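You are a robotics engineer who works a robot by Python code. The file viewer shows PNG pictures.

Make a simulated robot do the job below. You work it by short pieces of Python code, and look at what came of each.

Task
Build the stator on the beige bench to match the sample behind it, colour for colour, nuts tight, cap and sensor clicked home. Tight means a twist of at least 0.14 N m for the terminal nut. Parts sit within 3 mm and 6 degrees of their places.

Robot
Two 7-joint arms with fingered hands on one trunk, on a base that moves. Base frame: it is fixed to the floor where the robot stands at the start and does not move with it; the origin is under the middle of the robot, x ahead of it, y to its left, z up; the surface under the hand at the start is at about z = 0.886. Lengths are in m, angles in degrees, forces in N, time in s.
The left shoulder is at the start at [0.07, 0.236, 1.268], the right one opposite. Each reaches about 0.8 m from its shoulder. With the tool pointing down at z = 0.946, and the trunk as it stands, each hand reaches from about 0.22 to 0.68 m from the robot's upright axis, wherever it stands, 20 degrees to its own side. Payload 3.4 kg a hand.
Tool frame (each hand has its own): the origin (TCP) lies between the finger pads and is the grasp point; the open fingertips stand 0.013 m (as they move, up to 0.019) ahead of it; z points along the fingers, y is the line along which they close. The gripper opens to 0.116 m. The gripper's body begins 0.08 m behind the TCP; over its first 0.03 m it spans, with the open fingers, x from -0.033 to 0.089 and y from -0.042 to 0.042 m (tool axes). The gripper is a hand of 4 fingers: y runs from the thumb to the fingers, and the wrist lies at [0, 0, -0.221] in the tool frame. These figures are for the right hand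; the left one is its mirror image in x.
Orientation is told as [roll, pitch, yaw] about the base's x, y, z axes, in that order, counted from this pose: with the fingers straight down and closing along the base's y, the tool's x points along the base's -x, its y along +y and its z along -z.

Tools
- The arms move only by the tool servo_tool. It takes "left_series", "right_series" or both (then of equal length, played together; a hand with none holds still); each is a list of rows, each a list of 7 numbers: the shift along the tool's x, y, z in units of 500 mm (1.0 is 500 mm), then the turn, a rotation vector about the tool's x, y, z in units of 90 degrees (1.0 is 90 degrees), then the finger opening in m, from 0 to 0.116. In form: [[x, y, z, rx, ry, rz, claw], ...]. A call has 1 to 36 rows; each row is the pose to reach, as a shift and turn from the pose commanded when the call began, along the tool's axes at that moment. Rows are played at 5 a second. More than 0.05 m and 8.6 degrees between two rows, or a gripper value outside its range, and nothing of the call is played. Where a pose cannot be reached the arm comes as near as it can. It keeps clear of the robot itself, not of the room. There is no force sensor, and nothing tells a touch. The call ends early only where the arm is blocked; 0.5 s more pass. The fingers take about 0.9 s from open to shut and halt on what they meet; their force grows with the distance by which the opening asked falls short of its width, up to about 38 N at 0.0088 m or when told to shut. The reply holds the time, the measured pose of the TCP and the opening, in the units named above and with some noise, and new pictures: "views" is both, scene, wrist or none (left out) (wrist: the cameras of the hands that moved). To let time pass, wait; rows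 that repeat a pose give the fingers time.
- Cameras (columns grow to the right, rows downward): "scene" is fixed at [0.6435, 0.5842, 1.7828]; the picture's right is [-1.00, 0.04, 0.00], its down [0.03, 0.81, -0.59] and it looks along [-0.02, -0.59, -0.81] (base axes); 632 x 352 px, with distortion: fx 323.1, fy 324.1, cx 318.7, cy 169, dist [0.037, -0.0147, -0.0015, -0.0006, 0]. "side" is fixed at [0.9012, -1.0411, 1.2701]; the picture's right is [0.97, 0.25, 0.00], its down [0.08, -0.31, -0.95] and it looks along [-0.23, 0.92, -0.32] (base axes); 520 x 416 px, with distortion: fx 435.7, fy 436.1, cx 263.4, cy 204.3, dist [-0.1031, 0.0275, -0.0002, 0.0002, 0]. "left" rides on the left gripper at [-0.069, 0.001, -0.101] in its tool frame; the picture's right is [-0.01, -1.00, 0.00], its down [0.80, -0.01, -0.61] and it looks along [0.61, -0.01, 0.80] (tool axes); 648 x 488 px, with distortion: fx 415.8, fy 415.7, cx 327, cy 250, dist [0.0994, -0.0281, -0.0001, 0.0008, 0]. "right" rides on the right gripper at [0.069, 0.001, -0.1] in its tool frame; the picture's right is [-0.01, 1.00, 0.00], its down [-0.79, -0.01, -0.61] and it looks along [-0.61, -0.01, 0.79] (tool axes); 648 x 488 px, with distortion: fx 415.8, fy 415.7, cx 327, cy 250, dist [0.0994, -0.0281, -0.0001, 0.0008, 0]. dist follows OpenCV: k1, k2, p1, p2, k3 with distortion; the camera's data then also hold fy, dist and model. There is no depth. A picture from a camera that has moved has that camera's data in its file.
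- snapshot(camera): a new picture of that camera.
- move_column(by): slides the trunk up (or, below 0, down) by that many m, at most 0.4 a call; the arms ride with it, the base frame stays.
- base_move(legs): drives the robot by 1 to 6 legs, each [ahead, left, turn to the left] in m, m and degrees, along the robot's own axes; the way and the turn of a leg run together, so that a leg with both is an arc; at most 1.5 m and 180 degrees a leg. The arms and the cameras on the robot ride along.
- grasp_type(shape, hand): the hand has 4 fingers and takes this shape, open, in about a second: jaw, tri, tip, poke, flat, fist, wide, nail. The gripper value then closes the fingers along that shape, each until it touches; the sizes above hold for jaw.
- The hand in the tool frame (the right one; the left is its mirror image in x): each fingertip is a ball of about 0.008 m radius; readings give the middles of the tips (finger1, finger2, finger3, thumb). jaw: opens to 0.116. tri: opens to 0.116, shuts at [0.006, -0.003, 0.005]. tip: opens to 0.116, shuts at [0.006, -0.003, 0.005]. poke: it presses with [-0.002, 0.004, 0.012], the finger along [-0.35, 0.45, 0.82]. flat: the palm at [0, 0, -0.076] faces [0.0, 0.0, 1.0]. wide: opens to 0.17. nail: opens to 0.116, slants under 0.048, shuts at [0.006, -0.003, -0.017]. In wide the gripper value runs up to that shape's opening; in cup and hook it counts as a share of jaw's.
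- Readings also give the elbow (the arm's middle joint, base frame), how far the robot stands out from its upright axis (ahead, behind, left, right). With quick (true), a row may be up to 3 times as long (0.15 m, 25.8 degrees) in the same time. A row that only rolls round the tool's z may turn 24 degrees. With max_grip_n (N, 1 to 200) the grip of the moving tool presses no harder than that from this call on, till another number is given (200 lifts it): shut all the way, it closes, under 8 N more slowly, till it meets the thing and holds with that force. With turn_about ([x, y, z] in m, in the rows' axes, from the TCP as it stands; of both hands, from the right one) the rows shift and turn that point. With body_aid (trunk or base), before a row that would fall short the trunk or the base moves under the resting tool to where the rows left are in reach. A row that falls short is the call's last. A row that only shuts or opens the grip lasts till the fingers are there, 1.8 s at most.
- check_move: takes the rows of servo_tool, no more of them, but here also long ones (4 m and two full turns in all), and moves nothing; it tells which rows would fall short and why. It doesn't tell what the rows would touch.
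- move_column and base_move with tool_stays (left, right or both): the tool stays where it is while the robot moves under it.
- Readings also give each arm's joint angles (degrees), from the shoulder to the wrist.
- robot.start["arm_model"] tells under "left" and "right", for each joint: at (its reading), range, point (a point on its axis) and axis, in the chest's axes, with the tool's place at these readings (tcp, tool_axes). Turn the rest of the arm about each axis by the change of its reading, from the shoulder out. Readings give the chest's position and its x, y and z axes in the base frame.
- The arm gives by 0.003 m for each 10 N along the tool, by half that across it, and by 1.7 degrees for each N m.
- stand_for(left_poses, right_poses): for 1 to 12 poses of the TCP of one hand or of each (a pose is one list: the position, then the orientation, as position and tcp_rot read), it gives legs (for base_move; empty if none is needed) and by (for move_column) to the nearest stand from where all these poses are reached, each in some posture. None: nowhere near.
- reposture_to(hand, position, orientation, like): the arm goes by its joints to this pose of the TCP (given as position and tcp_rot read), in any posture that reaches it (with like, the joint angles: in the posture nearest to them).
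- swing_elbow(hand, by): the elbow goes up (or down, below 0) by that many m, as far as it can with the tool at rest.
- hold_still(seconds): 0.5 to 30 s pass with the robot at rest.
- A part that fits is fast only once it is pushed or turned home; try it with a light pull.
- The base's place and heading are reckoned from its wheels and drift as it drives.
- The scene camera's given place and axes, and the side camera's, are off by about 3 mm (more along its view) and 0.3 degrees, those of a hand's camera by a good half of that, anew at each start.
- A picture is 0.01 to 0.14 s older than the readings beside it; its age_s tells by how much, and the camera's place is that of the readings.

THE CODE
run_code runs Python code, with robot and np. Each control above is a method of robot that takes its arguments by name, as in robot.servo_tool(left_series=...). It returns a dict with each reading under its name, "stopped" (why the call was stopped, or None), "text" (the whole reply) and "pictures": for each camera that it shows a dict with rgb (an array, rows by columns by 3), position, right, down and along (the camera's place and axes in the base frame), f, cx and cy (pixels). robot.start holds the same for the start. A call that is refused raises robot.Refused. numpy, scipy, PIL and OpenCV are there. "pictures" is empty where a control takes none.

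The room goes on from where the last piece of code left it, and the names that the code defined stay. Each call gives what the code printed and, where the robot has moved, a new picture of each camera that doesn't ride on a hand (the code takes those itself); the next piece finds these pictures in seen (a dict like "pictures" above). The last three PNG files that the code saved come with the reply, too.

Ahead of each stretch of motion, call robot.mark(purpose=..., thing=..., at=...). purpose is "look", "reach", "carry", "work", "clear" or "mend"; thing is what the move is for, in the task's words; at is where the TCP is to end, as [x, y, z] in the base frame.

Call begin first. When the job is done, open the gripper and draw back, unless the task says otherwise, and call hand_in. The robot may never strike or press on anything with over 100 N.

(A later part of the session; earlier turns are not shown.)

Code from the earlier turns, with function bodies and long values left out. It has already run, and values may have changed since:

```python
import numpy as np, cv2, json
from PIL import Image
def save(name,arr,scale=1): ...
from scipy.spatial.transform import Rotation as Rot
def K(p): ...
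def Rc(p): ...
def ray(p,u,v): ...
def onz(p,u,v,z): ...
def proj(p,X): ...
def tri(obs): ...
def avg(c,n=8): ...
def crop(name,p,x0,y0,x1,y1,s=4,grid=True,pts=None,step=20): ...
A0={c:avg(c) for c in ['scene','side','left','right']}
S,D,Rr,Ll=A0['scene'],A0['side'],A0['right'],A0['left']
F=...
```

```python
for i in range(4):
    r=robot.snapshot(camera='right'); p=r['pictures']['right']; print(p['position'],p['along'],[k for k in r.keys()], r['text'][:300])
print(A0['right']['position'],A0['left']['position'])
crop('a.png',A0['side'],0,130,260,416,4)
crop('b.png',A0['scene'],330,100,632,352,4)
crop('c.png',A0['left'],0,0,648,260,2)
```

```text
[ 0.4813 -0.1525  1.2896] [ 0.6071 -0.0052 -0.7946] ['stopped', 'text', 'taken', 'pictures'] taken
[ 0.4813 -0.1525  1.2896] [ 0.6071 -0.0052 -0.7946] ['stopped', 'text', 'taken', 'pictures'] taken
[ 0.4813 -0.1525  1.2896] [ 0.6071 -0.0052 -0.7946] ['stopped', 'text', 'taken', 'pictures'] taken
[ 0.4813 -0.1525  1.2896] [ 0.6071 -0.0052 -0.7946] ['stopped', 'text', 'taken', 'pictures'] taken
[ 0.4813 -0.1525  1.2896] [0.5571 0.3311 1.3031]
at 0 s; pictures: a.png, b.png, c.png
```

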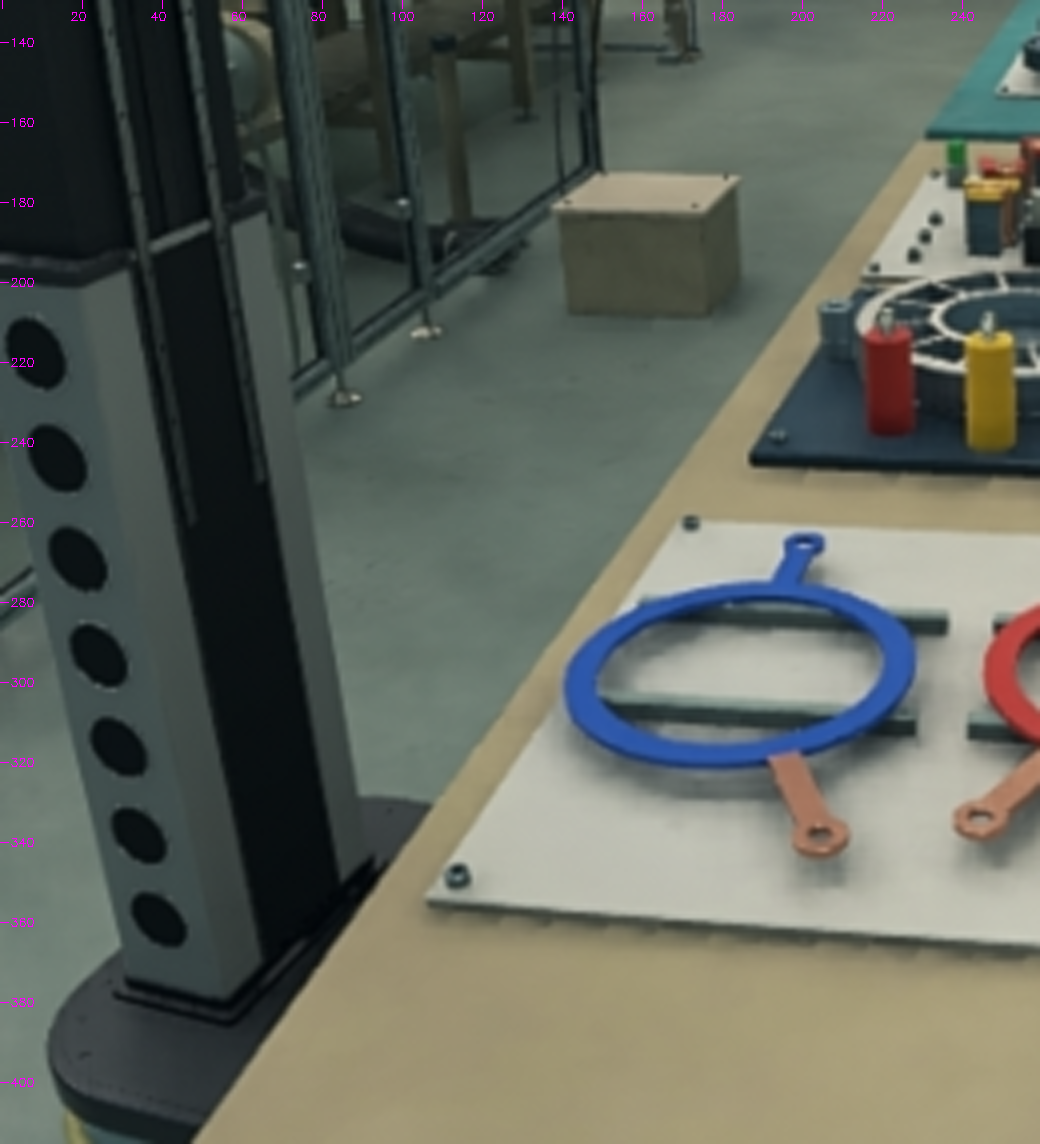

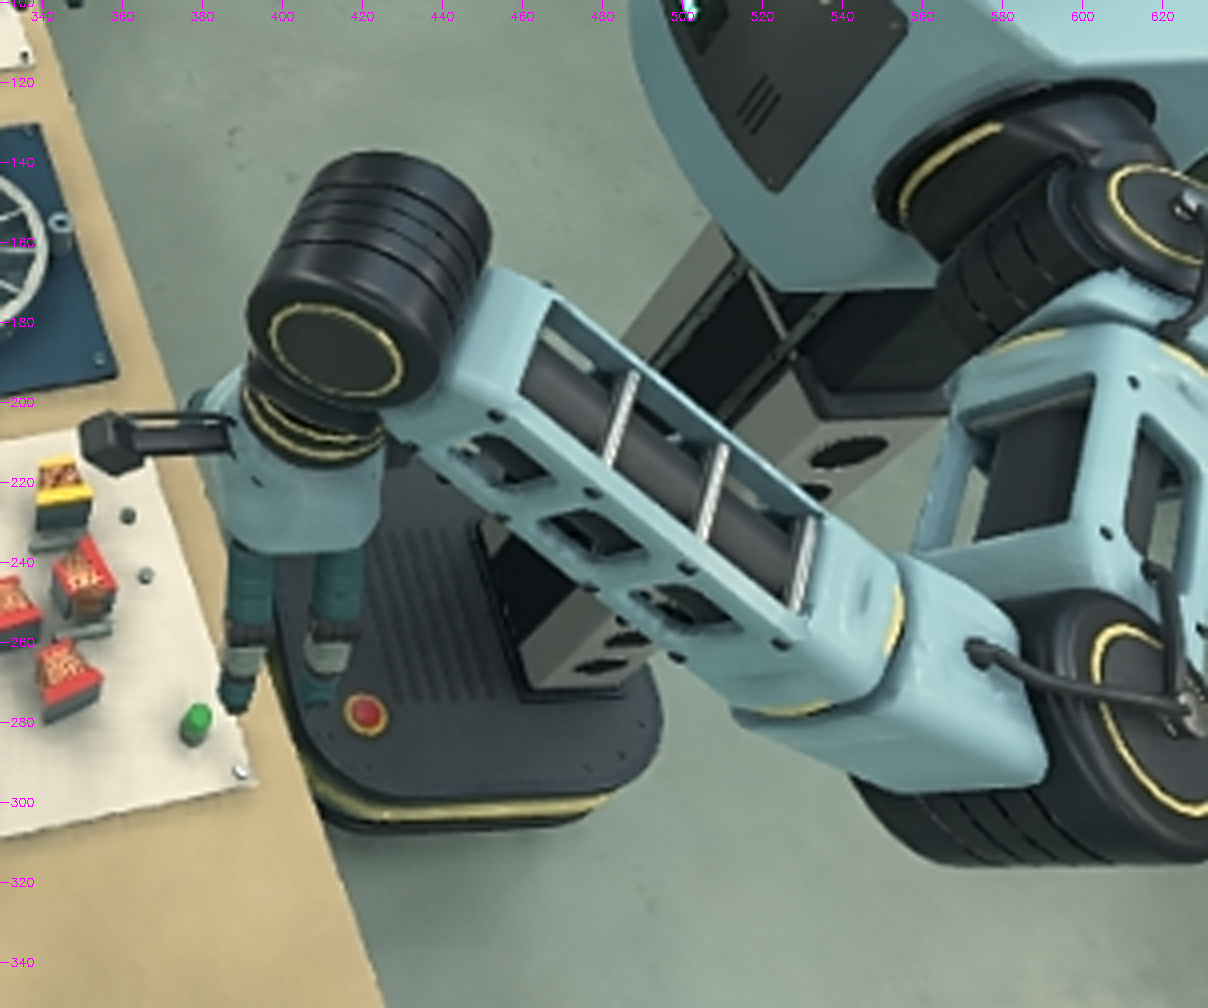

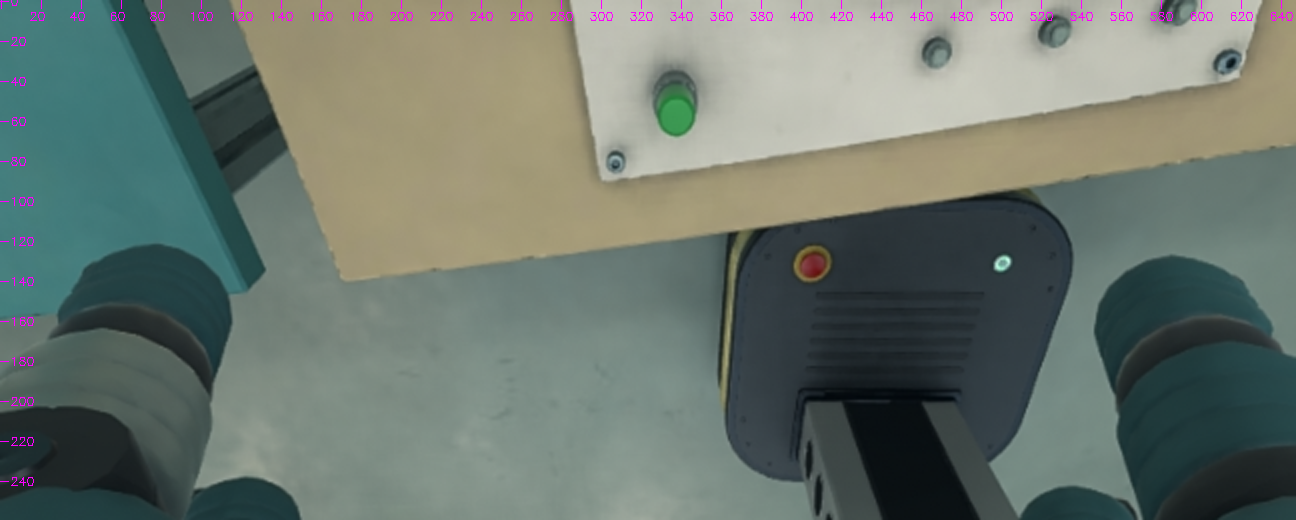

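```python
zb=0.882
print('edge',onz(Ll,171,140,zb),onz(Ll,647,72,zb),onz(S,425,351,zb),onz(S,326,62,zb))
print('estop',tri([(Ll,406,131.5),(S,421.3,277.8)]))
print('base front',onz(Ll,500,97,0.2),onz(S,398,255,0.2),'col',tri([(Ll,402,200),(S,461,271.5)]))
print('chest',onz(S,488,115,1.25),onz(S,523,147,1.2))
# coil rough tops (scene crop px /8)
cs={'B1':(178,262),'Y1':(408,295),'B2':(620,380),'R1':(835,410),'R2':(985,335),'Y2':(940,160),'R3':(950,545),'R4':(410,505),'B3':(205,555),'Y3':(335,800),'Y4':(495,760),'B4':(690,700)}
rough={}
for k,(X,Y) in cs.items():
    rough[k]=onz(S,228+X/8-.5,200+Y/8-.5,0.932); print(k,rough[k].round(3))
for k,(X,Y) in {'n1':(227,440),'n2':(595,615),'n3':(744,598)}.items():
    rough[k]=onz(S,228+X/8-.5,200+Y/8-.5,0.895); print(k,rough[k].round(3))
print('coil top',tri([(S,228+408/8-.5,200+262/8-.5),(D,313,177)]), tri([(S,228+928/8-.5,200+118/8-.5),(D,245.5,177.3)]))
for k,(a,b) in {'yel':((231.1,121),(378.3,268.2)),'red':((273.9,116.2),(291.3,264.7)),'blu':((316.8,107.6),(200.2,264.8)),'yelc':((229,82),(404,348.5)),'redc':((281.5,78),(244.5,333)),'bluc':((293.5,74),(204.3,337.5))}.items():
    print(k,tri([(S,*a),(D,*b)]))
```

```text
edge [0.37805411 0.49170342 0.882     ] [0.44373249 0.03439911 0.882     ] [0.38077913 0.48300829 0.882     ] [ 0.55933167 -0.66876001  0.882     ]
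estop (array([0.15683498, 0.12924864, 0.29412019]), [0.00036645971790081277, 0.00036645971790082117])
base front [ 0.20808295 -0.11552936  0.2       ] [ 0.2167815  -0.01714883  0.2       ] col (array([-0.00408698,  0.12693096,  0.35362404]), [0.001064869768615678, 0.0010648697686155785])
chest [0.23229503 0.0582491  1.25      ] [0.14970256 0.1155501  1.2       ]
B1 [0.823 0.177 0.932]
Y1 [0.741 0.193 0.932]
B2 [0.667 0.228 0.932]
R1 [0.593 0.242 0.932]
R2 [0.539 0.217 0.932]
Y2 [0.549 0.149 0.932]
R3 [0.558 0.29  0.932]
R4 [0.738 0.269 0.932]
B3 [0.805 0.283 0.932]
Y3 [0.758 0.362 0.932]
Y4 [0.708 0.352 0.932]
B4 [0.646 0.337 0.932]
n1 [0.808 0.229 0.895]
n2 [0.678 0.296 0.895]
n3 [0.627 0.293 0.895]
coil top (array([0.74053144, 0.18386731, 0.93848808]), [0.00045523177902980763, 0.0004552317790295442]) (array([0.55104563, 0.13381866, 0.93774878]), [0.001223024086876956, 0.0012230240868769968])
yel (array([ 0.93399425, -0.29333549,  0.90340768]), [0.003358256454258418, 0.0033582564542584893])
red (array([ 0.77484487, -0.31554596,  0.90187167]), [0.003473603600414291, 0.0034736036004140354])
blu (array([ 0.60940866, -0.35824332,  0.90103571]), [0.0034202079823252266, 0.003420207982325482])
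yelc (array([ 0.97003497, -0.52308512,  0.89969313]), [0.003097339149700368, 0.0030973391496999405])
redc (array([ 0.75127415, -0.54222411,  0.90094925]), [0.0040022758202710364, 0.0040022758202709575])
bluc (array([ 0.70052482, -0.56730837,  0.90111805]), [0.004273110384198566, 0.004273110384198808])
at 0 s; pictures: none, as the robot has not moved
```

```python
crop('a.png',A0['side'],170,50,380,180,6)
crop('b.png',A0['scene'],150,0,400,90,6)
import inspect
try:
    r=robot.stand_for(left_poses=[[0.825,0.177,0.925,0,0,90],[0.76,0.36,0.925,0,0,90],[0.47,0.32,0.92,0,0,0],[0.69,-0.08,0.93,0,0,90],[0.64,-0.14,0.93,0,0,180],[0.708,-0.177,0.97,0,0,0]])
    print(r['text'])
    r=robot.stand_for(right_poses=[[0.95,-0.4,0.905,0,0,90],[0.635,-0.085,0.95,0,0,90]])
    print(r['text'])
except Exception as e: print(e)
```

```text
legs: [[0.375, -0.15, 0.0]]
by: 0.0
legs: [[0.45, -0.075, 0.0]]
by: 0.0
at 0 s; pictures: scene, side, a.png, b.png
```

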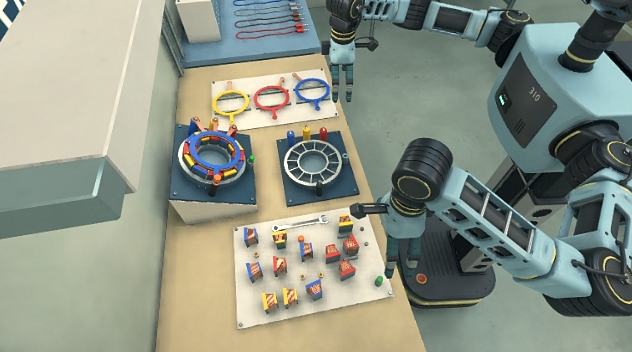

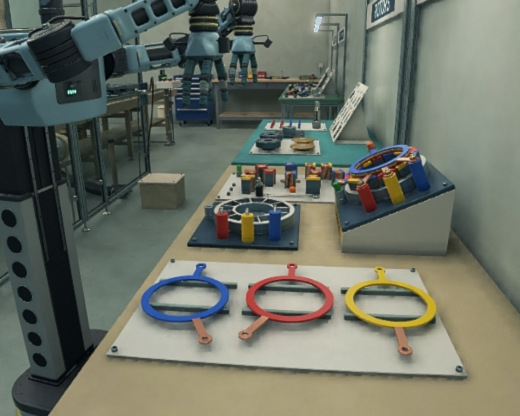

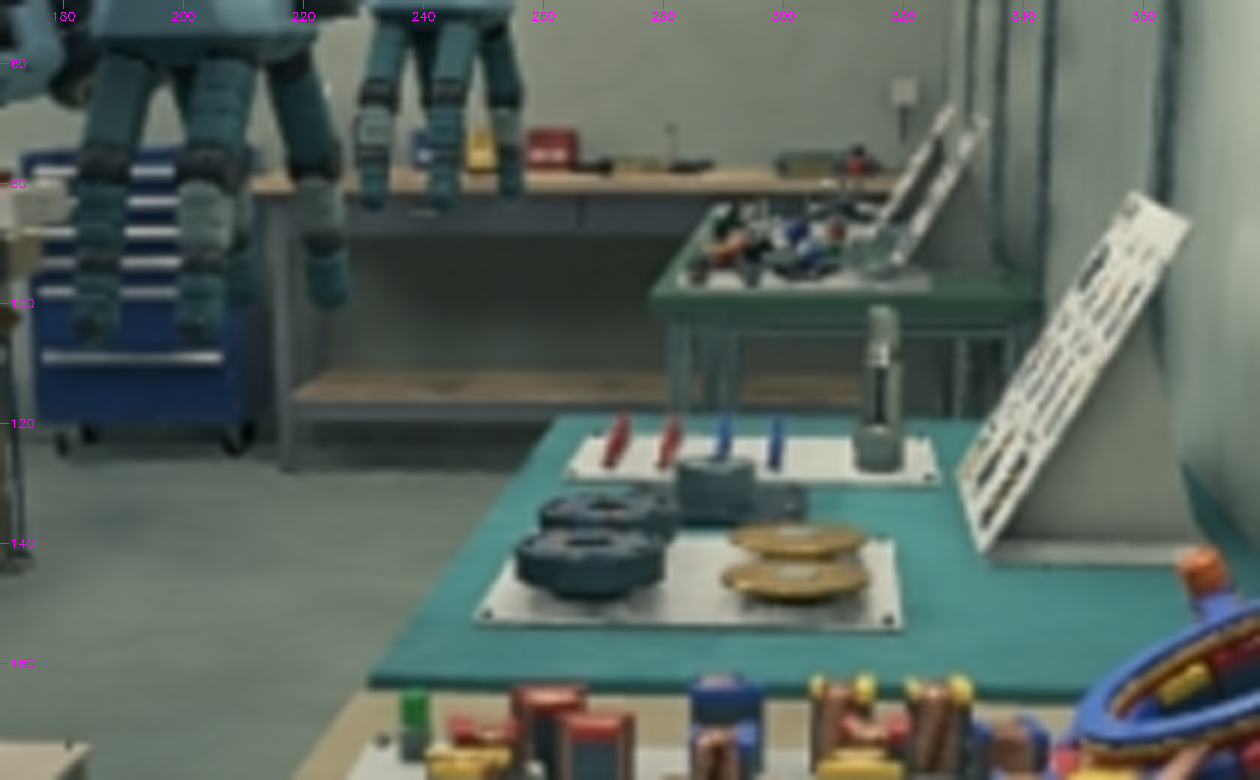

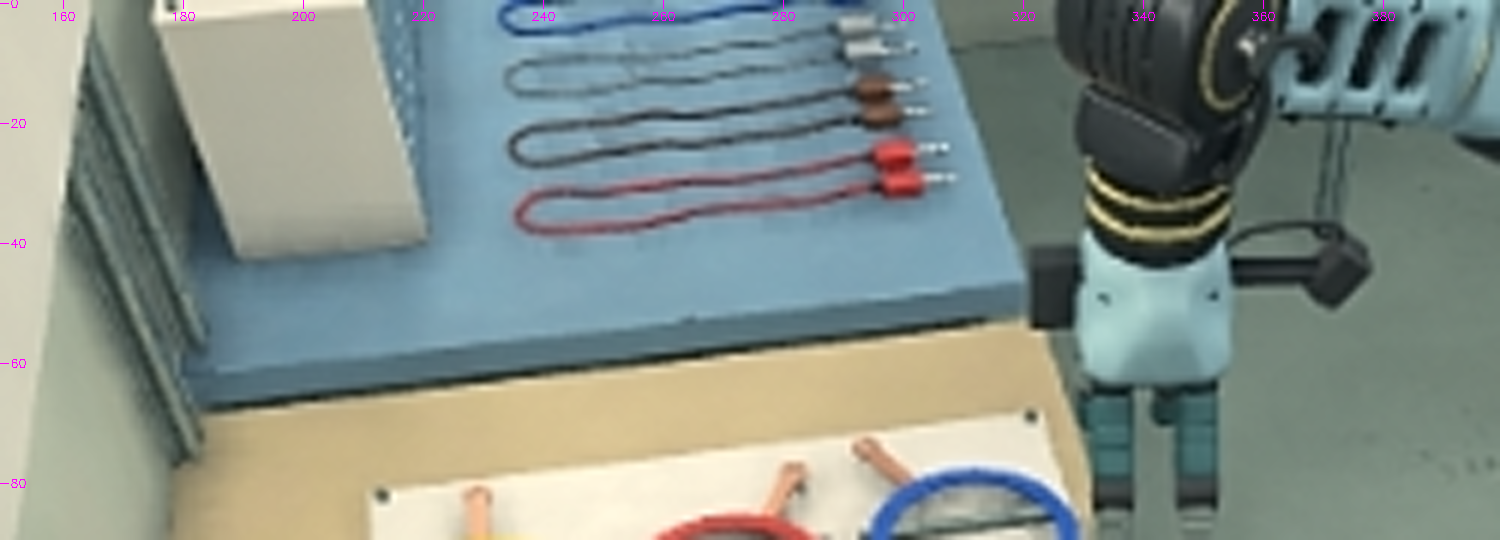

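```python
R0=np.diag([-1.,1,-1])
def rpy2R(rpy): return Rot.from_euler('xyz',rpy,degrees=True).as_matrix()@R0
def R2rpy(R): return Rot.from_matrix(R@R0.T).as_euler('xyz',degrees=True)
CMD={h:[np.array(robot.start[h+'_position'],float),rpy2R([0,0,0])] for h in('left','right')}
def row(h,p,R,g):
    p0,Rz=CMD[h]
    return list(Rz.T@(np.array(p)-p0)/0.5)+list(Rot.from_matrix(Rz.T@R).as_rotvec()/(np.pi/2))+[g]
for x in (0.56,0.58,0.6,0.62,0.64):
    r=robot.check_move(left_series=[row('left',[x,0.236,0.93],rpy2R([0,0,90]),0.1)])
    print(x,r['text'])
print(r.keys())
AM=robot.start['arm_model']
def fk(h,q):
    m=AM[h]; T=np.eye(4)
    pts=[]
    for i in range(7):
        a=np.array(m['axis'][i]);a/=np.linalg.norm(a);p=np.array(m['point'][i])
        pts.append(T[:3,:3]@p+T[:3,3])
        R=Rot.from_rotvec(a*np.radians(q[i]-m['at'][i])).as_matrix()
        M=np.eye(4);M[:3,:3]=R;M[:3,3]=p-R@p;T=T@M
    return T[:3,:3]@np.array(m['tcp'])+T[:3,3],T[:3,:3]@np.array(m['tool_axes']).T,pts
for e in (2,10,20,30,40,60,144):
    q=list(AM['left']['at']);q[3]=e
    p,R,pts=fk('left',q); print(e,np.linalg.norm(pts[5]-pts[1]))
```

```text
0.56 every row is in reach
left fingertips at the last pose, as now bent (base frame): [[0.493, 0.254, 0.926], [0.493, 0.216, 0.926], [0.625, 0.216, 0.926], [0.625, 0.254, 0.926]]
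0.58 every row is in reach
left fingertips at the last pose, as now bent (base frame): [[0.513, 0.254, 0.926], [0.513, 0.216, 0.926], [0.645, 0.216, 0.926], [0.645, 0.254, 0.926]]
0.6 every row is in reach
left fingertips at the last pose, as now bent (base frame): [[0.533, 0.254, 0.926], [0.533, 0.216, 0.926], [0.665, 0.216, 0.926], [0.665, 0.254, 0.926]]
0.62 every row is in reach
left fingertips at the last pose, as now bent (base frame): [[0.553, 0.254, 0.926], [0.553, 0.216, 0.926], [0.685, 0.216, 0.926], [0.685, 0.254, 0.926]]
0.64 every row is in reach
left fingertips at the last pose, as now bent (base frame): [[0.573, 0.254, 0.926], [0.573, 0.216, 0.926], [0.705, 0.216, 0.926], [0.705, 0.254, 0.926]]
dict_keys(['stopped', 'text', 'every row is in reach', 'left fingertips at the last pose, as now bent (base frame)', 'pictures'])
2 0.5779540082192016
10 0.5798435522197994
20 0.5782436836034497
30 0.5722548487456316
40 0.5619230031762565
60 0.5285803864424705
144 0.2345233697129247
at 0 s; pictures: scene, side
```

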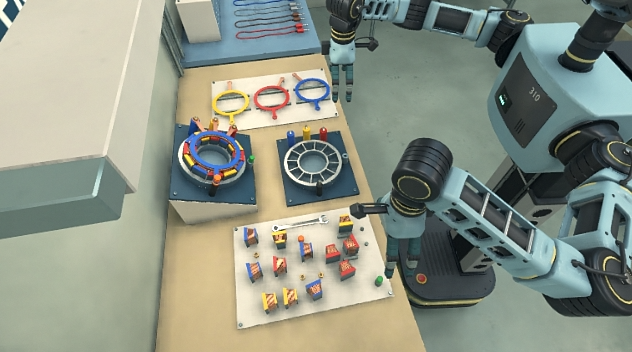

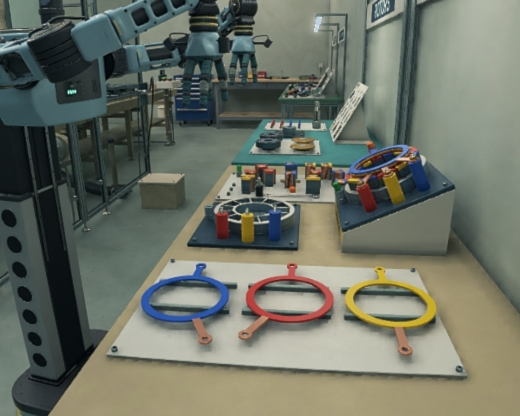

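```python
def torob(st,p):
    c,s=np.cos(np.radians(st[2])),np.sin(np.radians(st[2]))
    d=np.array(p[:2])-np.array(st[:2]); return np.array([c*d[0]+s*d[1],-s*d[0]+c*d[1],p[2]])
def chk(h,st,seq):
    rows=[row(h,torob(st,p),rpy2R([0,0,y-st[2]]),0.05) for p,y in seq]
    r=robot.check_move(**{h+'_series':rows})
    return r['text'].split('\n'+h+' fingertips')[0].replace('\n',' | ')[:330]
for st in [(0.29,-0.1,12),(0.27,-0.1,16),(0.25,-0.06,3)]:
    print('stand',st)
    for n,p,y in [('B1',(0.823,0.177,0.93),99),('Y3',(0.758,0.362,0.93),99),('Y2',(0.549,0.149,0.93),170),('sens',(0.471,0.32,0.92),90),('sock',(0.526,-0.099,0.94),90),('slot0',(0.58,-0.093,0.93),99),('slot6',(0.69,-0.076,0.93),99),('slot3',(0.643,-0.14,0.93),9),('red',(0.593,-0.197,0.96),60),('blu',(0.708,-0.177,0.97),60)]:
        print('  ',n,chk('left',st,[((p[0],p[1],1.0),y),(p,y)]))
    for n,p,y in [('yel',(0.95,-0.40,0.905),-81),('blu',(0.63,-0.46,0.905),-81),('hous',(0.635,-0.085,0.95),-81)]:
        print('  R',n,chk('right',st,[((p[0],p[1],1.0),y),(p,y)]))
```

```text
stand (0.29, -0.1, 12)
   B1 every row is in reach
   Y3 every row is in reach
   Y2 every row is in reach
   sens every row is in reach
   sock every row is in reach
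   slot0 every row is in reach
   slot6 every row is in reach
   slot3 every row is in reach
   red every row is in reach
   blu every row is in reach
  R yel every row is in reach
  R blu right hand would fall short: row 1, 2 (row 1: joint 3, 7 at its end (1 is at the shoulder); short by 0.245 m and 52.0 degrees; another posture of the arm reaches the last pose; with body_aid the robot looks for a place from which the rows are in reach)
  R hous right hand would fall short: row 1, 2 (row 1: joint 3, 7 at its end (1 is at the shoulder); short by 0.168 m and 53.0 degrees; another posture of the arm reaches the last pose; with body_aid the robot looks for a place from which the rows are in reach)
stand (0.27, -0.1, 16)
   B1 every row is in reach
   Y3 every row is in reach
   Y2 every row is in reach
   sens every row is in reach
   sock every row is in reach
   slot0 every row is in reach
   slot6 every row is in reach
   slot3 every row is in reach
   red every row is in reach
   blu left hand would fall short: row 1, 2 (row 1: joint 2 at its end (1 is at the shoulder); short by 0.006 m and 0.0 degrees; no clear posture reaches the last pose from here; it does with the base 0.1 m ahead and 0.0 to the left; it does with the tool turned by [-11.0, -10.0, 0.0] degrees about the base axes; with body_aid the robo
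  R yel every row is in reach
  R blu right hand would fall short: row 1, 2 (row 1: joint 3, 7 at its end (1 is at the shoulder); short by 0.263 m and 55.0 degrees; another posture of the arm reaches the last pose; with body_aid the robot looks for a place from which the rows are in reach)
  R hous right hand would fall short: row 1, 2 (row 1: joint 3, 7 at its end (1 is at the shoulder); short by 0.16 m and 55.0 degrees; another posture of the arm reaches the last pose; with body_aid the robot looks for a place from which the rows are in reach)
stand (0.25, -0.06, 3)
   B1 every row is in reach
   Y3 every row is in reach
   Y2 every row is in reach
   sens left hand would fall short: row 1, 2 (row 1: joint 4 at its end (1 is at the shoulder); short by 0.03 m and 8.0 degrees; another posture of the arm reaches the last pose; with body_aid the robot looks for a place from which the rows are in reach)
   sock every row is in reach
   slot0 every row is in reach
   slot6 every row is in reach
   slot3 every row is in reach
   red every row is in reach
   blu every row is in reach
  R yel right hand would fall short: row 1, 2 (row 1: the arm is stretched; short by 0.084 m and 22.0 degrees; no clear posture reaches the last pose from here; it does with the base 0.1 m ahead and 0.0 to the left and the trunk moved by -0.15; with body_aid the robot looks for a place from which the rows are in reach)
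  R blu right hand would fall short: row 1, 2 (row 1: joint 3, 7 at its end (1 is at the shoulder); short by 0.169 m and 38.0 degrees; another posture of the arm reaches the last pose; with body_aid the robot looks for a place from which the rows are in reach)
  R hous right hand would fall short: row 1, 2 (row 1: joint 3, 7 at its end (1 is at the shoulder); short by 0.14 m and 43.0 degrees; another posture of the arm reaches the last pose; with body_aid the robot looks for a place from which the rows are in reach)
at 0 s; pictures: scene, side
```

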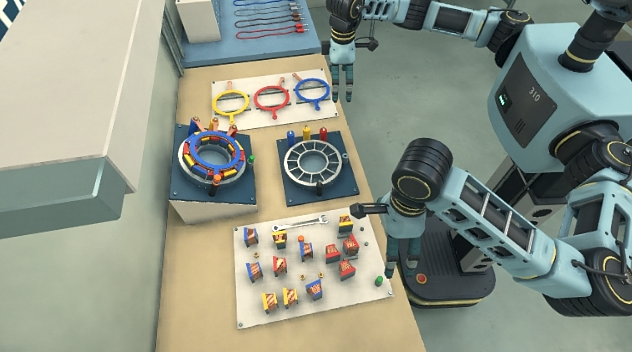

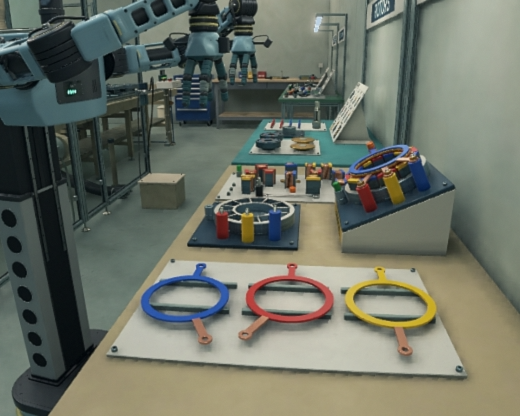

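```python
from scipy.spatial.transform import Slerp
GR={'left':0.116,'right':0.116}
LAST={}
def Ryaw(y): return rpy2R([0,0,y])
def path(h,wps,v=0.04,w=7.5,blend=0.03,n=None,ease=1.5):
    """wps: list of (p,R or yaw,g[,speed]); returns list of (p,R,g)"""
    P=[CMD[h][0].copy()];Rs=[CMD[h][1].copy()];G=[GR[h]];V=[]
    for wp in wps:
        P.append(np.array(wp[0],float));Rs.append(Ryaw(wp[1]) if np.isscalar(wp[1]) else wp[1]);G.append(G[-1] if wp[2] is None else wp[2]);V.append(wp[3] if len(wp)>3 else v)
    m=len(P)-1;N=200
    L=[np.linalg.norm(P[i+1]-P[i]) for i in range(m)]
    ps=[];us=[];vs=[]
    for i in range(m):
        for t in np.linspace(0,1,N,endpoint=False):
            p=P[i]+(P[i+1]-P[i])*t; s=t*L[i]
            for j in (i,i+1):
                if 0<j<m and L[j-1]>1e-6 and L[j]>1e-6:
                    b=min(blend,0.5*L[j-1],0.5*L[j]); d=s if j==i else s-L[i]
                    if abs(d)<b:
                        a=P[j]+(P[j-1]-P[j])*b/L[j-1];c=P[j]+(P[j+1]-P[j])*b/L[j];k=(d+b)/(2*b)
                        p=(1-k)**2*a+2*k*(1-k)*P[j]+k*k*c
            ps.append(p);us.append(i+t);vs.append(V[i])
    ps.append(P[-1]);us.append(m);ps=np.array(ps);us=np.array(us);vs=np.array(vs)
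    sl=Slerp(np.arange(m+1),Rot.from_matrix(np.array(Rs)));rs=sl(us)
    da=np.degrees((rs[:-1].inv()*rs[1:]).magnitude());dp=np.linalg.norm(np.diff(ps,axis=0),axis=1)
    c=np.concatenate([[0],np.cumsum(np.maximum(np.maximum(dp/vs,da/w),1e-9))]);T=c[-1]
    e=min(ease,T) ; n0=int(np.ceil(T+e)) if n is None else n
    n0=max(n0,1); ta=min(e,n0/2.); vm=T/(n0-ta)
    out=[]
    for k in range(1,n0+1):
        s=0.5*vm/ta*k*k if k<ta else (T-0.5*vm/ta*(n0-k)**2 if k>n0-ta else vm*(k-ta/2))
        if k==n0: s=T
        u=np.interp(s,c,us)
        out.append((np.array([np.interp(s,c,ps[:,j]) for j in range(3)]),sl(min(u,m)).as_matrix(),float(np.interp(u,np.arange(m+1),G))))
    return out
def show(r,hs=('left','right')):
    print('t',r.get('clock'),'stopped',r['stopped'])
    for h in hs:
        if h+'_position' in r: print(' ',h,r[h+'_position'],r[h+'_tcp_rot'],'gap',r[h+'_finger_gap'],'q',r[h+'_joint angles'],'| cmd',CMD[h][0].round(4),R2rpy(CMD[h][1]).round(1))
def play(paths,check=True,quiet=False,**kw):
    ser={h+'_series':[row(h,*x) for x in pp] for h,pp in paths.items()}
    if check:
        c=robot.check_move(**ser)
        if 'every row is in reach' not in c['text']:
            print('CHECK',c['text']); raise RuntimeError('not in reach')
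    r=robot.servo_tool(views='none',**ser,**kw)
    for h,pp in paths.items():
        CMD[h]=[pp[-1][0].copy(),pp[-1][1].copy()];GR[h]=pp[-1][2]
    LAST.update(r)
    if not quiet or r['stopped']: show(r,list(paths))
    if r['stopped']: print(r['text'])
    return r
def go(h,wps,kw={},**k): return play({h:path(h,wps,**k)},**kw)

robot.mark(purpose='reach',thing='first coil',at=[0.458,0.373,1.10])
r=robot.grasp_type(shape='tip',hand='left'); print(r['text'])
pl=path('left',[((0.458,0.373,1.10),87,0.05)]);pr=path('right',[((0.374,-0.407,1.08),87,0.116)])
n=max(len(pl),len(pr))
pl=path('left',[((0.458,0.373,1.10),87,0.05)],n=n);pr=path('right',[((0.374,-0.407,1.08),87,0.116)],n=n)
r=play({'left':pl,'right':pr}); print(r['text'])
A1={c:avg(c,4) for c in ['left','right']}
save('l.png',A1['left']['rgb'],2);save('r.png',A1['right']['rgb'],2)
for h in A1: print({k:v for k,v in A1[h].items() if k in('position','right','down','along')})
```

```text
clock: 0.9
left_position: [0.4886, 0.3295, 1.2026]
left_tcp_rot: [0.0, 0.1, 0.0]
left_finger_gap: 0.1159
left_shape: tip
left_fingertips: [[-0.0188, 0.0659, 0.0044], [0.0188, 0.0655, 0.0053], [0.0188, -0.0663, 0.0049], [-0.019, -0.0657, 0.0052]]
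left_joint angles: [95.6, 57.2, -69.4, 88.5, -87.4, 115.3, -57.5]
left_elbow: [0.2365, 0.4519, 1.2936]
right_position: [0.5488, -0.1531, 1.1878]
right_tcp_rot: [-0.1, 0.0, -0.1]
right_finger_gap: 0.1159
right_shape: jaw
right_fingertips: [[0.0192, 0.0665, 0.0058], [-0.0194, 0.0662, 0.0048], [-0.0189, -0.0659, 0.005], [0.0189, -0.0662, 0.0046]]
right_joint angles: [92.1, 25.3, -65.8, 71.3, -96.7, 114.3, 135.0]
right_elbow: [0.3303, -0.3323, 1.2883]
trunk travel left (down, up): [-0.775, 0.165]
robot x, y, heading: [-0.0014, -0.0032, -0.1]
stands out: [0.599, 0.263, 0.522, 0.405]
chest position: [0.0028, 0.0011, 1.2681]
chest axes: [[1.0, 0.0, -0.0032], [0.0, 1.0, -0.0007], [0.0032, 0.0007, 1.0]]
t 5.0 stopped None
  left [0.4577, 0.3718, 1.1008] [0.1, 0.2, 86.9] gap 0.0506 q [87.6, 72.7, -77.6, 100.8, -88.6, 100.0, 25.1] | cmd [0.458 0.373 1.1  ] [ 0.  0. 87.]
  right [0.3711, -0.4069, 1.0811] [-0.2, 0.2, 86.7] gap 0.1159 q [85.3, 93.2, -78.8, 118.6, -87.0, 95.4, 28.7] | cmd [ 0.374 -0.407  1.08 ] [ 0.  0. 87.]
clock: 5.0
left_position: [0.4577, 0.3718, 1.1008]
left_tcp_rot: [0.1, 0.2, 86.9]
left_finger_gap: 0.0506
left_shape: tip
left_fingertips: [[-0.019, 0.0336, 0.005], [0.019, 0.0335, 0.0049], [0.0192, -0.0331, 0.0047], [-0.0189, -0.0334, 0.0045]]
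left_joint angles: [87.6, 72.7, -77.6, 100.8, -88.6, 100.0, 25.1]
left_elbow: [0.1806, 0.4903, 1.2711]
right_position: [0.3711, -0.4069, 1.0811]
right_tcp_rot: [-0.2, 0.2, 86.7]
right_finger_gap: 0.1159
right_shape: jaw
right_fingertips: [[0.0192, 0.0665, 0.0058], [-0.0194, 0.0662, 0.0048], [-0.0189, -0.0659, 0.005], [0.0189, -0.0662, 0.0046]]
right_joint angles: [85.3, 93.2, -78.8, 118.6, -87.0, 95.4, 28.7]
right_elbow: [0.0814, -0.5105, 1.274]
left joints allow a turn about the tool's z of: [190.0, -140.0]
right joints allow a turn about the tool's z of: [140.0, -200.0]
trunk travel left (down, up): [-0.775, 0.165]
robot x, y, heading: [-0.0014, -0.0032, -0.1]
stands out: [0.524, 0.263, 0.553, 0.572]
chest position: [0.0015, -0.0008, 1.2684]
chest axes: [[1.0, 0.0, -0.0019], [0.0, 1.0, 0.0001], [0.0019, -0.0001, 1.0]]
{'position': array([0.4598, 0.4411, 1.2014]), 'right': array([ 9.99e-01, -4.58e-02, -4.00e-04]), 'down': array([-0.0361, -0.7924,  0.609 ]), 'along': array([-0.0283, -0.6083, -0.7932])}
{'position': array([ 0.3674, -0.4748,  1.1827]), 'right': array([-0.9979,  0.0642, -0.0024]), 'down': array([0.0497, 0.7954, 0.604 ]), 'along': array([ 0.0407,  0.6027, -0.797 ])}
at 5 s; pictures: scene, side, l.png, r.png
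```

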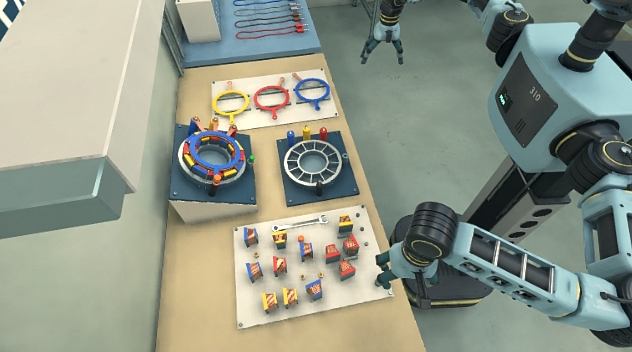

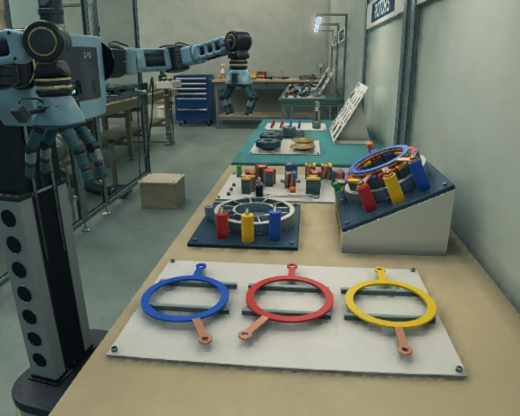

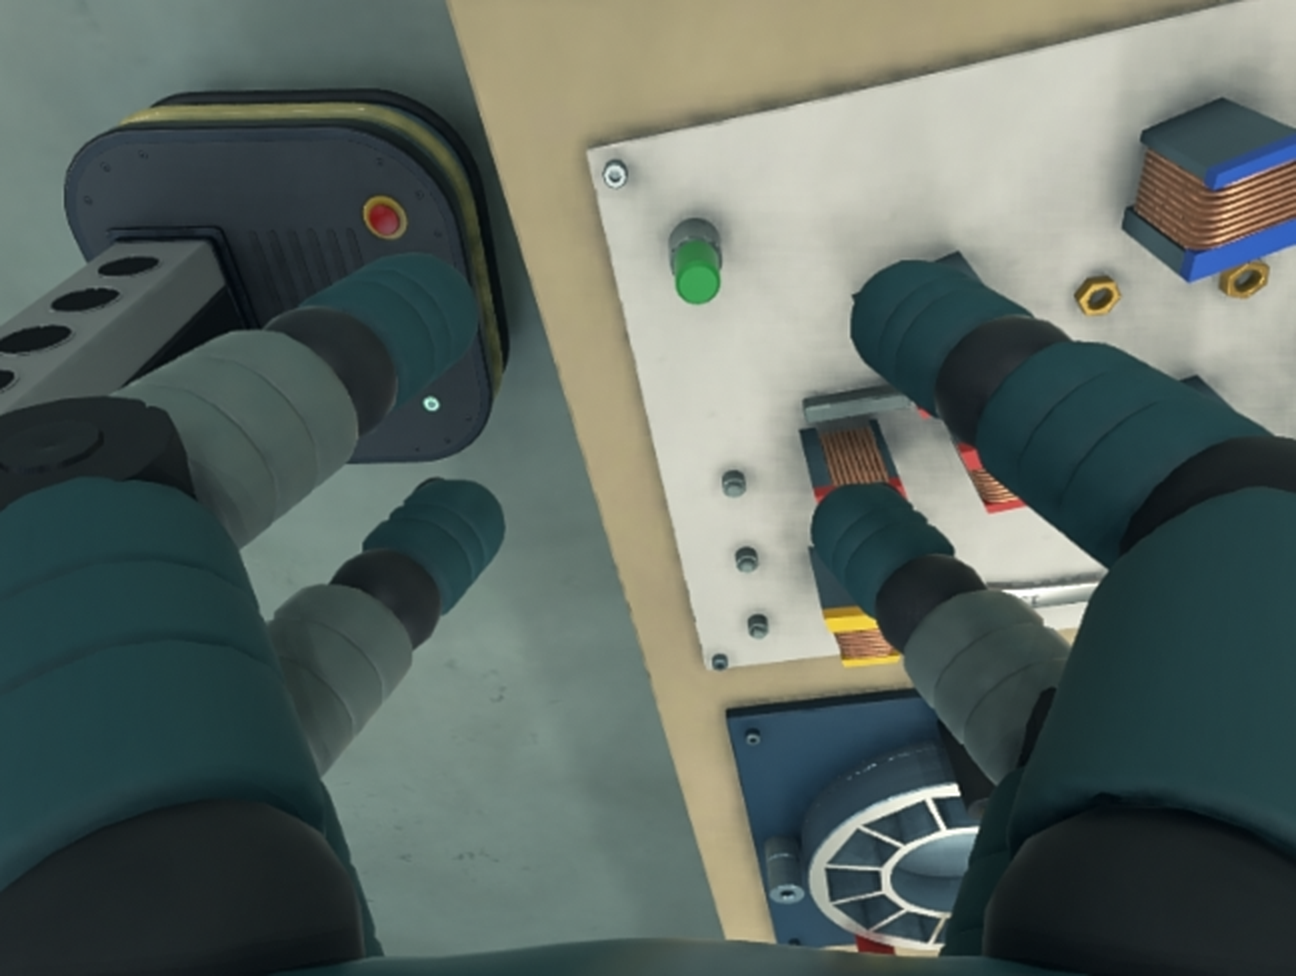

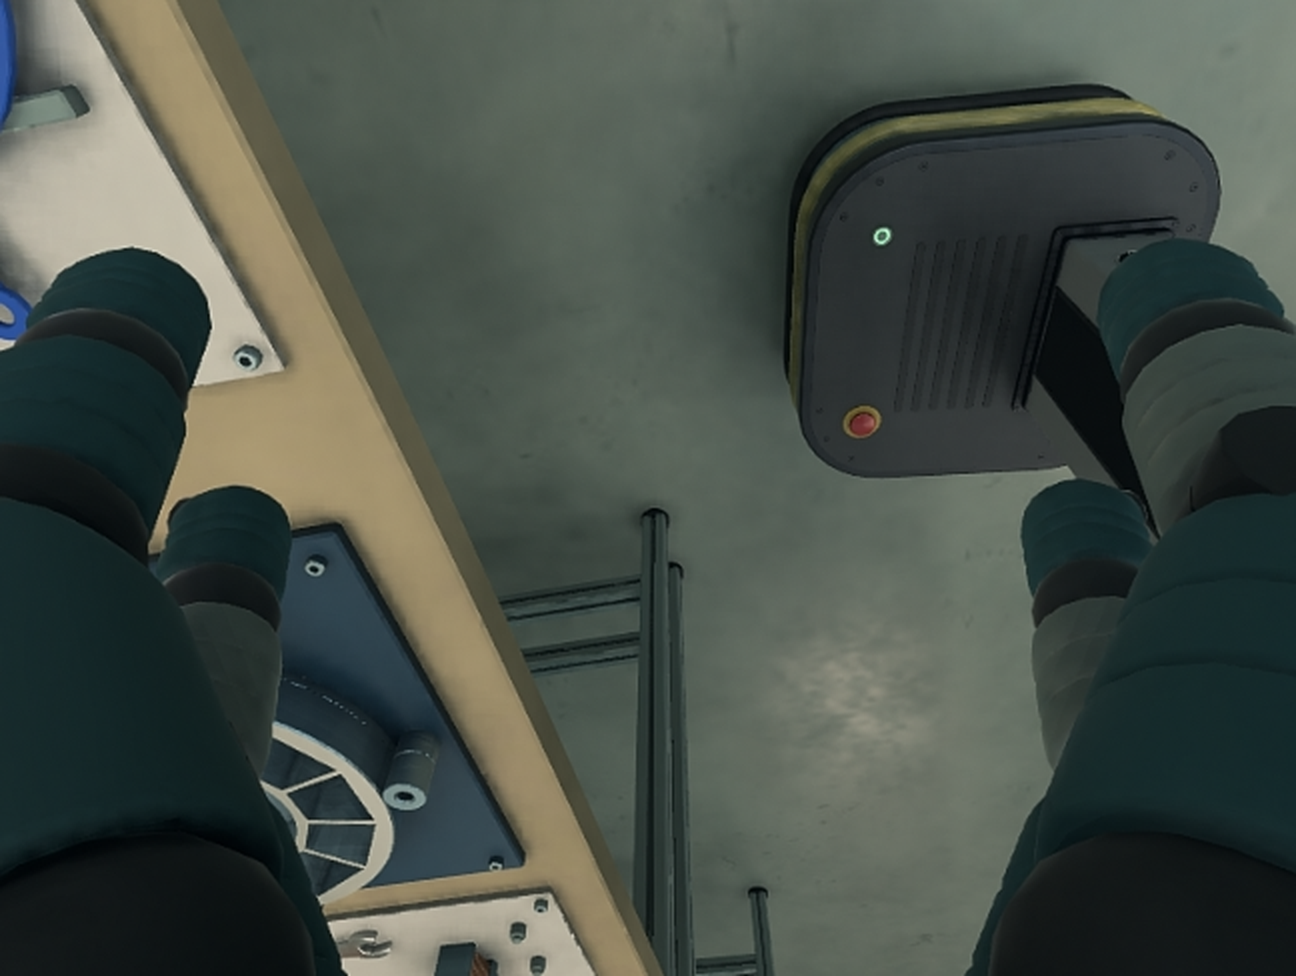

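```python
from scipy.optimize import least_squares
from scipy.ndimage import map_coordinates, gaussian_filter
def fproj(p,X,dc=None):
    """fast projection with optional camera-frame correction dc=(rotvec,trans)"""
    X=np.atleast_2d(X); Y=(X-np.asarray(p['position']))@Rc(p).T
    if dc is not None: Y=(Y-dc[3:])@Rot.from_rotvec(dc[:3]).as_matrix()
    x=Y[:,0]/Y[:,2];y=Y[:,1]/Y[:,2];k1,k2,p1,p2,k3=p['dist'];r2=x*x+y*y;f=1+k1*r2+k2*r2*r2
    xd=x*f+2*p1*x*y+p2*(r2+2*x*x);yd=y*f+p1*(r2+2*y*y)+2*p2*x*y
    return np.stack([p['f']*xd+p['cx'],p['fy']*yd+p['cy']],1)
def corr(p,dc):
    q=dict(p);R=Rc(p);q['position']=np.asarray(p['position'])+R.T@dc[3:]
    M=Rot.from_rotvec(dc[:3]).as_matrix().T@R; q['right'],q['down'],q['along']=M; return q
def rz(a): 
    c,s=np.cos(np.radians(a)),np.sin(np.radians(a)); return np.array([[c,-s,0],[s,c,0],[0,0,1.]])
# slot corners from right cam at z guess
for z in (0.915,0.92,0.925):
    c=[(677,131),(899,86),(853,282),(731,305)]
    Q=np.array([onz(Rr,210+X/4-.5,Y/4-.5,z) for X,Y in c]); c2=[(730,867),(893,844),(858,738),(752,750)]
    Q2=np.array([onz(Rr,210+X/4-.5,Y/4-.5,z) for X,Y in c2])
    cen=(Q.mean(0)+Q2.mean(0))/2
    print(z,cen.round(4),'w',np.linalg.norm(Q[0]-Q[1]).round(4),np.linalg.norm(Q[2]-Q[3]).round(4),'a2',np.linalg.norm((Q[0]+Q[1])/2-cen).round(4),'a1',np.linalg.norm((Q[2]+Q[3])/2-cen).round(4),'ang',np.degrees(np.arctan2(*(Q2.mean(0)-Q.mean(0))[[1,0]])), onz(S,312.4,161,z))
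# finger joints in tool frame from left picture
pL=dict(A1['left']); pL['position']=np.array([-0.069,0.001,-0.101]);pL['right']=np.array([-0.01,-1,0]);pL['down']=np.array([0.7955,-0.01,-0.608]);pL['along']=np.array([0.608,-0.01,0.794])
def onx(p,u,v,x):
    o,d=ray(p,u,v); return o+d*(x-o[0])/d[0]
for n,(X,Y,x) in {'tipL':(415,312,-.019),'j1L':(322,372,-.019),'j2L':(70,480,-.019),'tipR':(912,318,-.019),'j1R':(1005,385,-.019),'j2R':(1230,530,-.019),'ftipL':(460,520,.019),'fj1L':(385,595,.019),'ftipR':(855,522,.019),'fj1R':(930,600,.019)}.items():
    print(n,onx(pL,X/2-.25,Y/2-.25,x).round(4))
crop('a.png',A1['left'],280,30,648,488,3)
crop('b.png',A1['right'],0,130,320,488,3)
crop('c.png',seen['side'],0,0,280,200,5)
```

```text
0.915 [ 0.6332 -0.0777  0.915 ] w 0.0431 0.0253 a2 0.0876 a1 0.0535 ang 8.539900358005315 [ 0.63765642 -0.08371403  0.915     ]
0.92 [ 0.6312 -0.0787  0.92  ] w 0.0425 0.025 a2 0.0864 a1 0.0528 ang 8.53990035800531 [ 0.63769008 -0.07986571  0.92      ]
0.925 [ 0.6292 -0.0797  0.925 ] w 0.042 0.0247 a2 0.0853 a1 0.0521 ang 8.539900358005317 [ 0.63772375 -0.0760174   0.925     ]
tipL [-0.019   0.0332  0.0064]
j1L [-0.019   0.0404 -0.0108]
j2L [-0.019   0.0571 -0.0332]
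tipR [-0.019  -0.035   0.0061]
j1R [-0.019  -0.0415 -0.0123]
j2R [-0.019  -0.0527 -0.0393]
ftipL [0.019  0.0324 0.0082]
fj1L [ 0.019   0.0401 -0.0098]
ftipR [ 0.019  -0.0339  0.0086]
fj1R [ 0.019  -0.0414 -0.0099]
at 5 s; pictures: a.png, b.png, c.png
```

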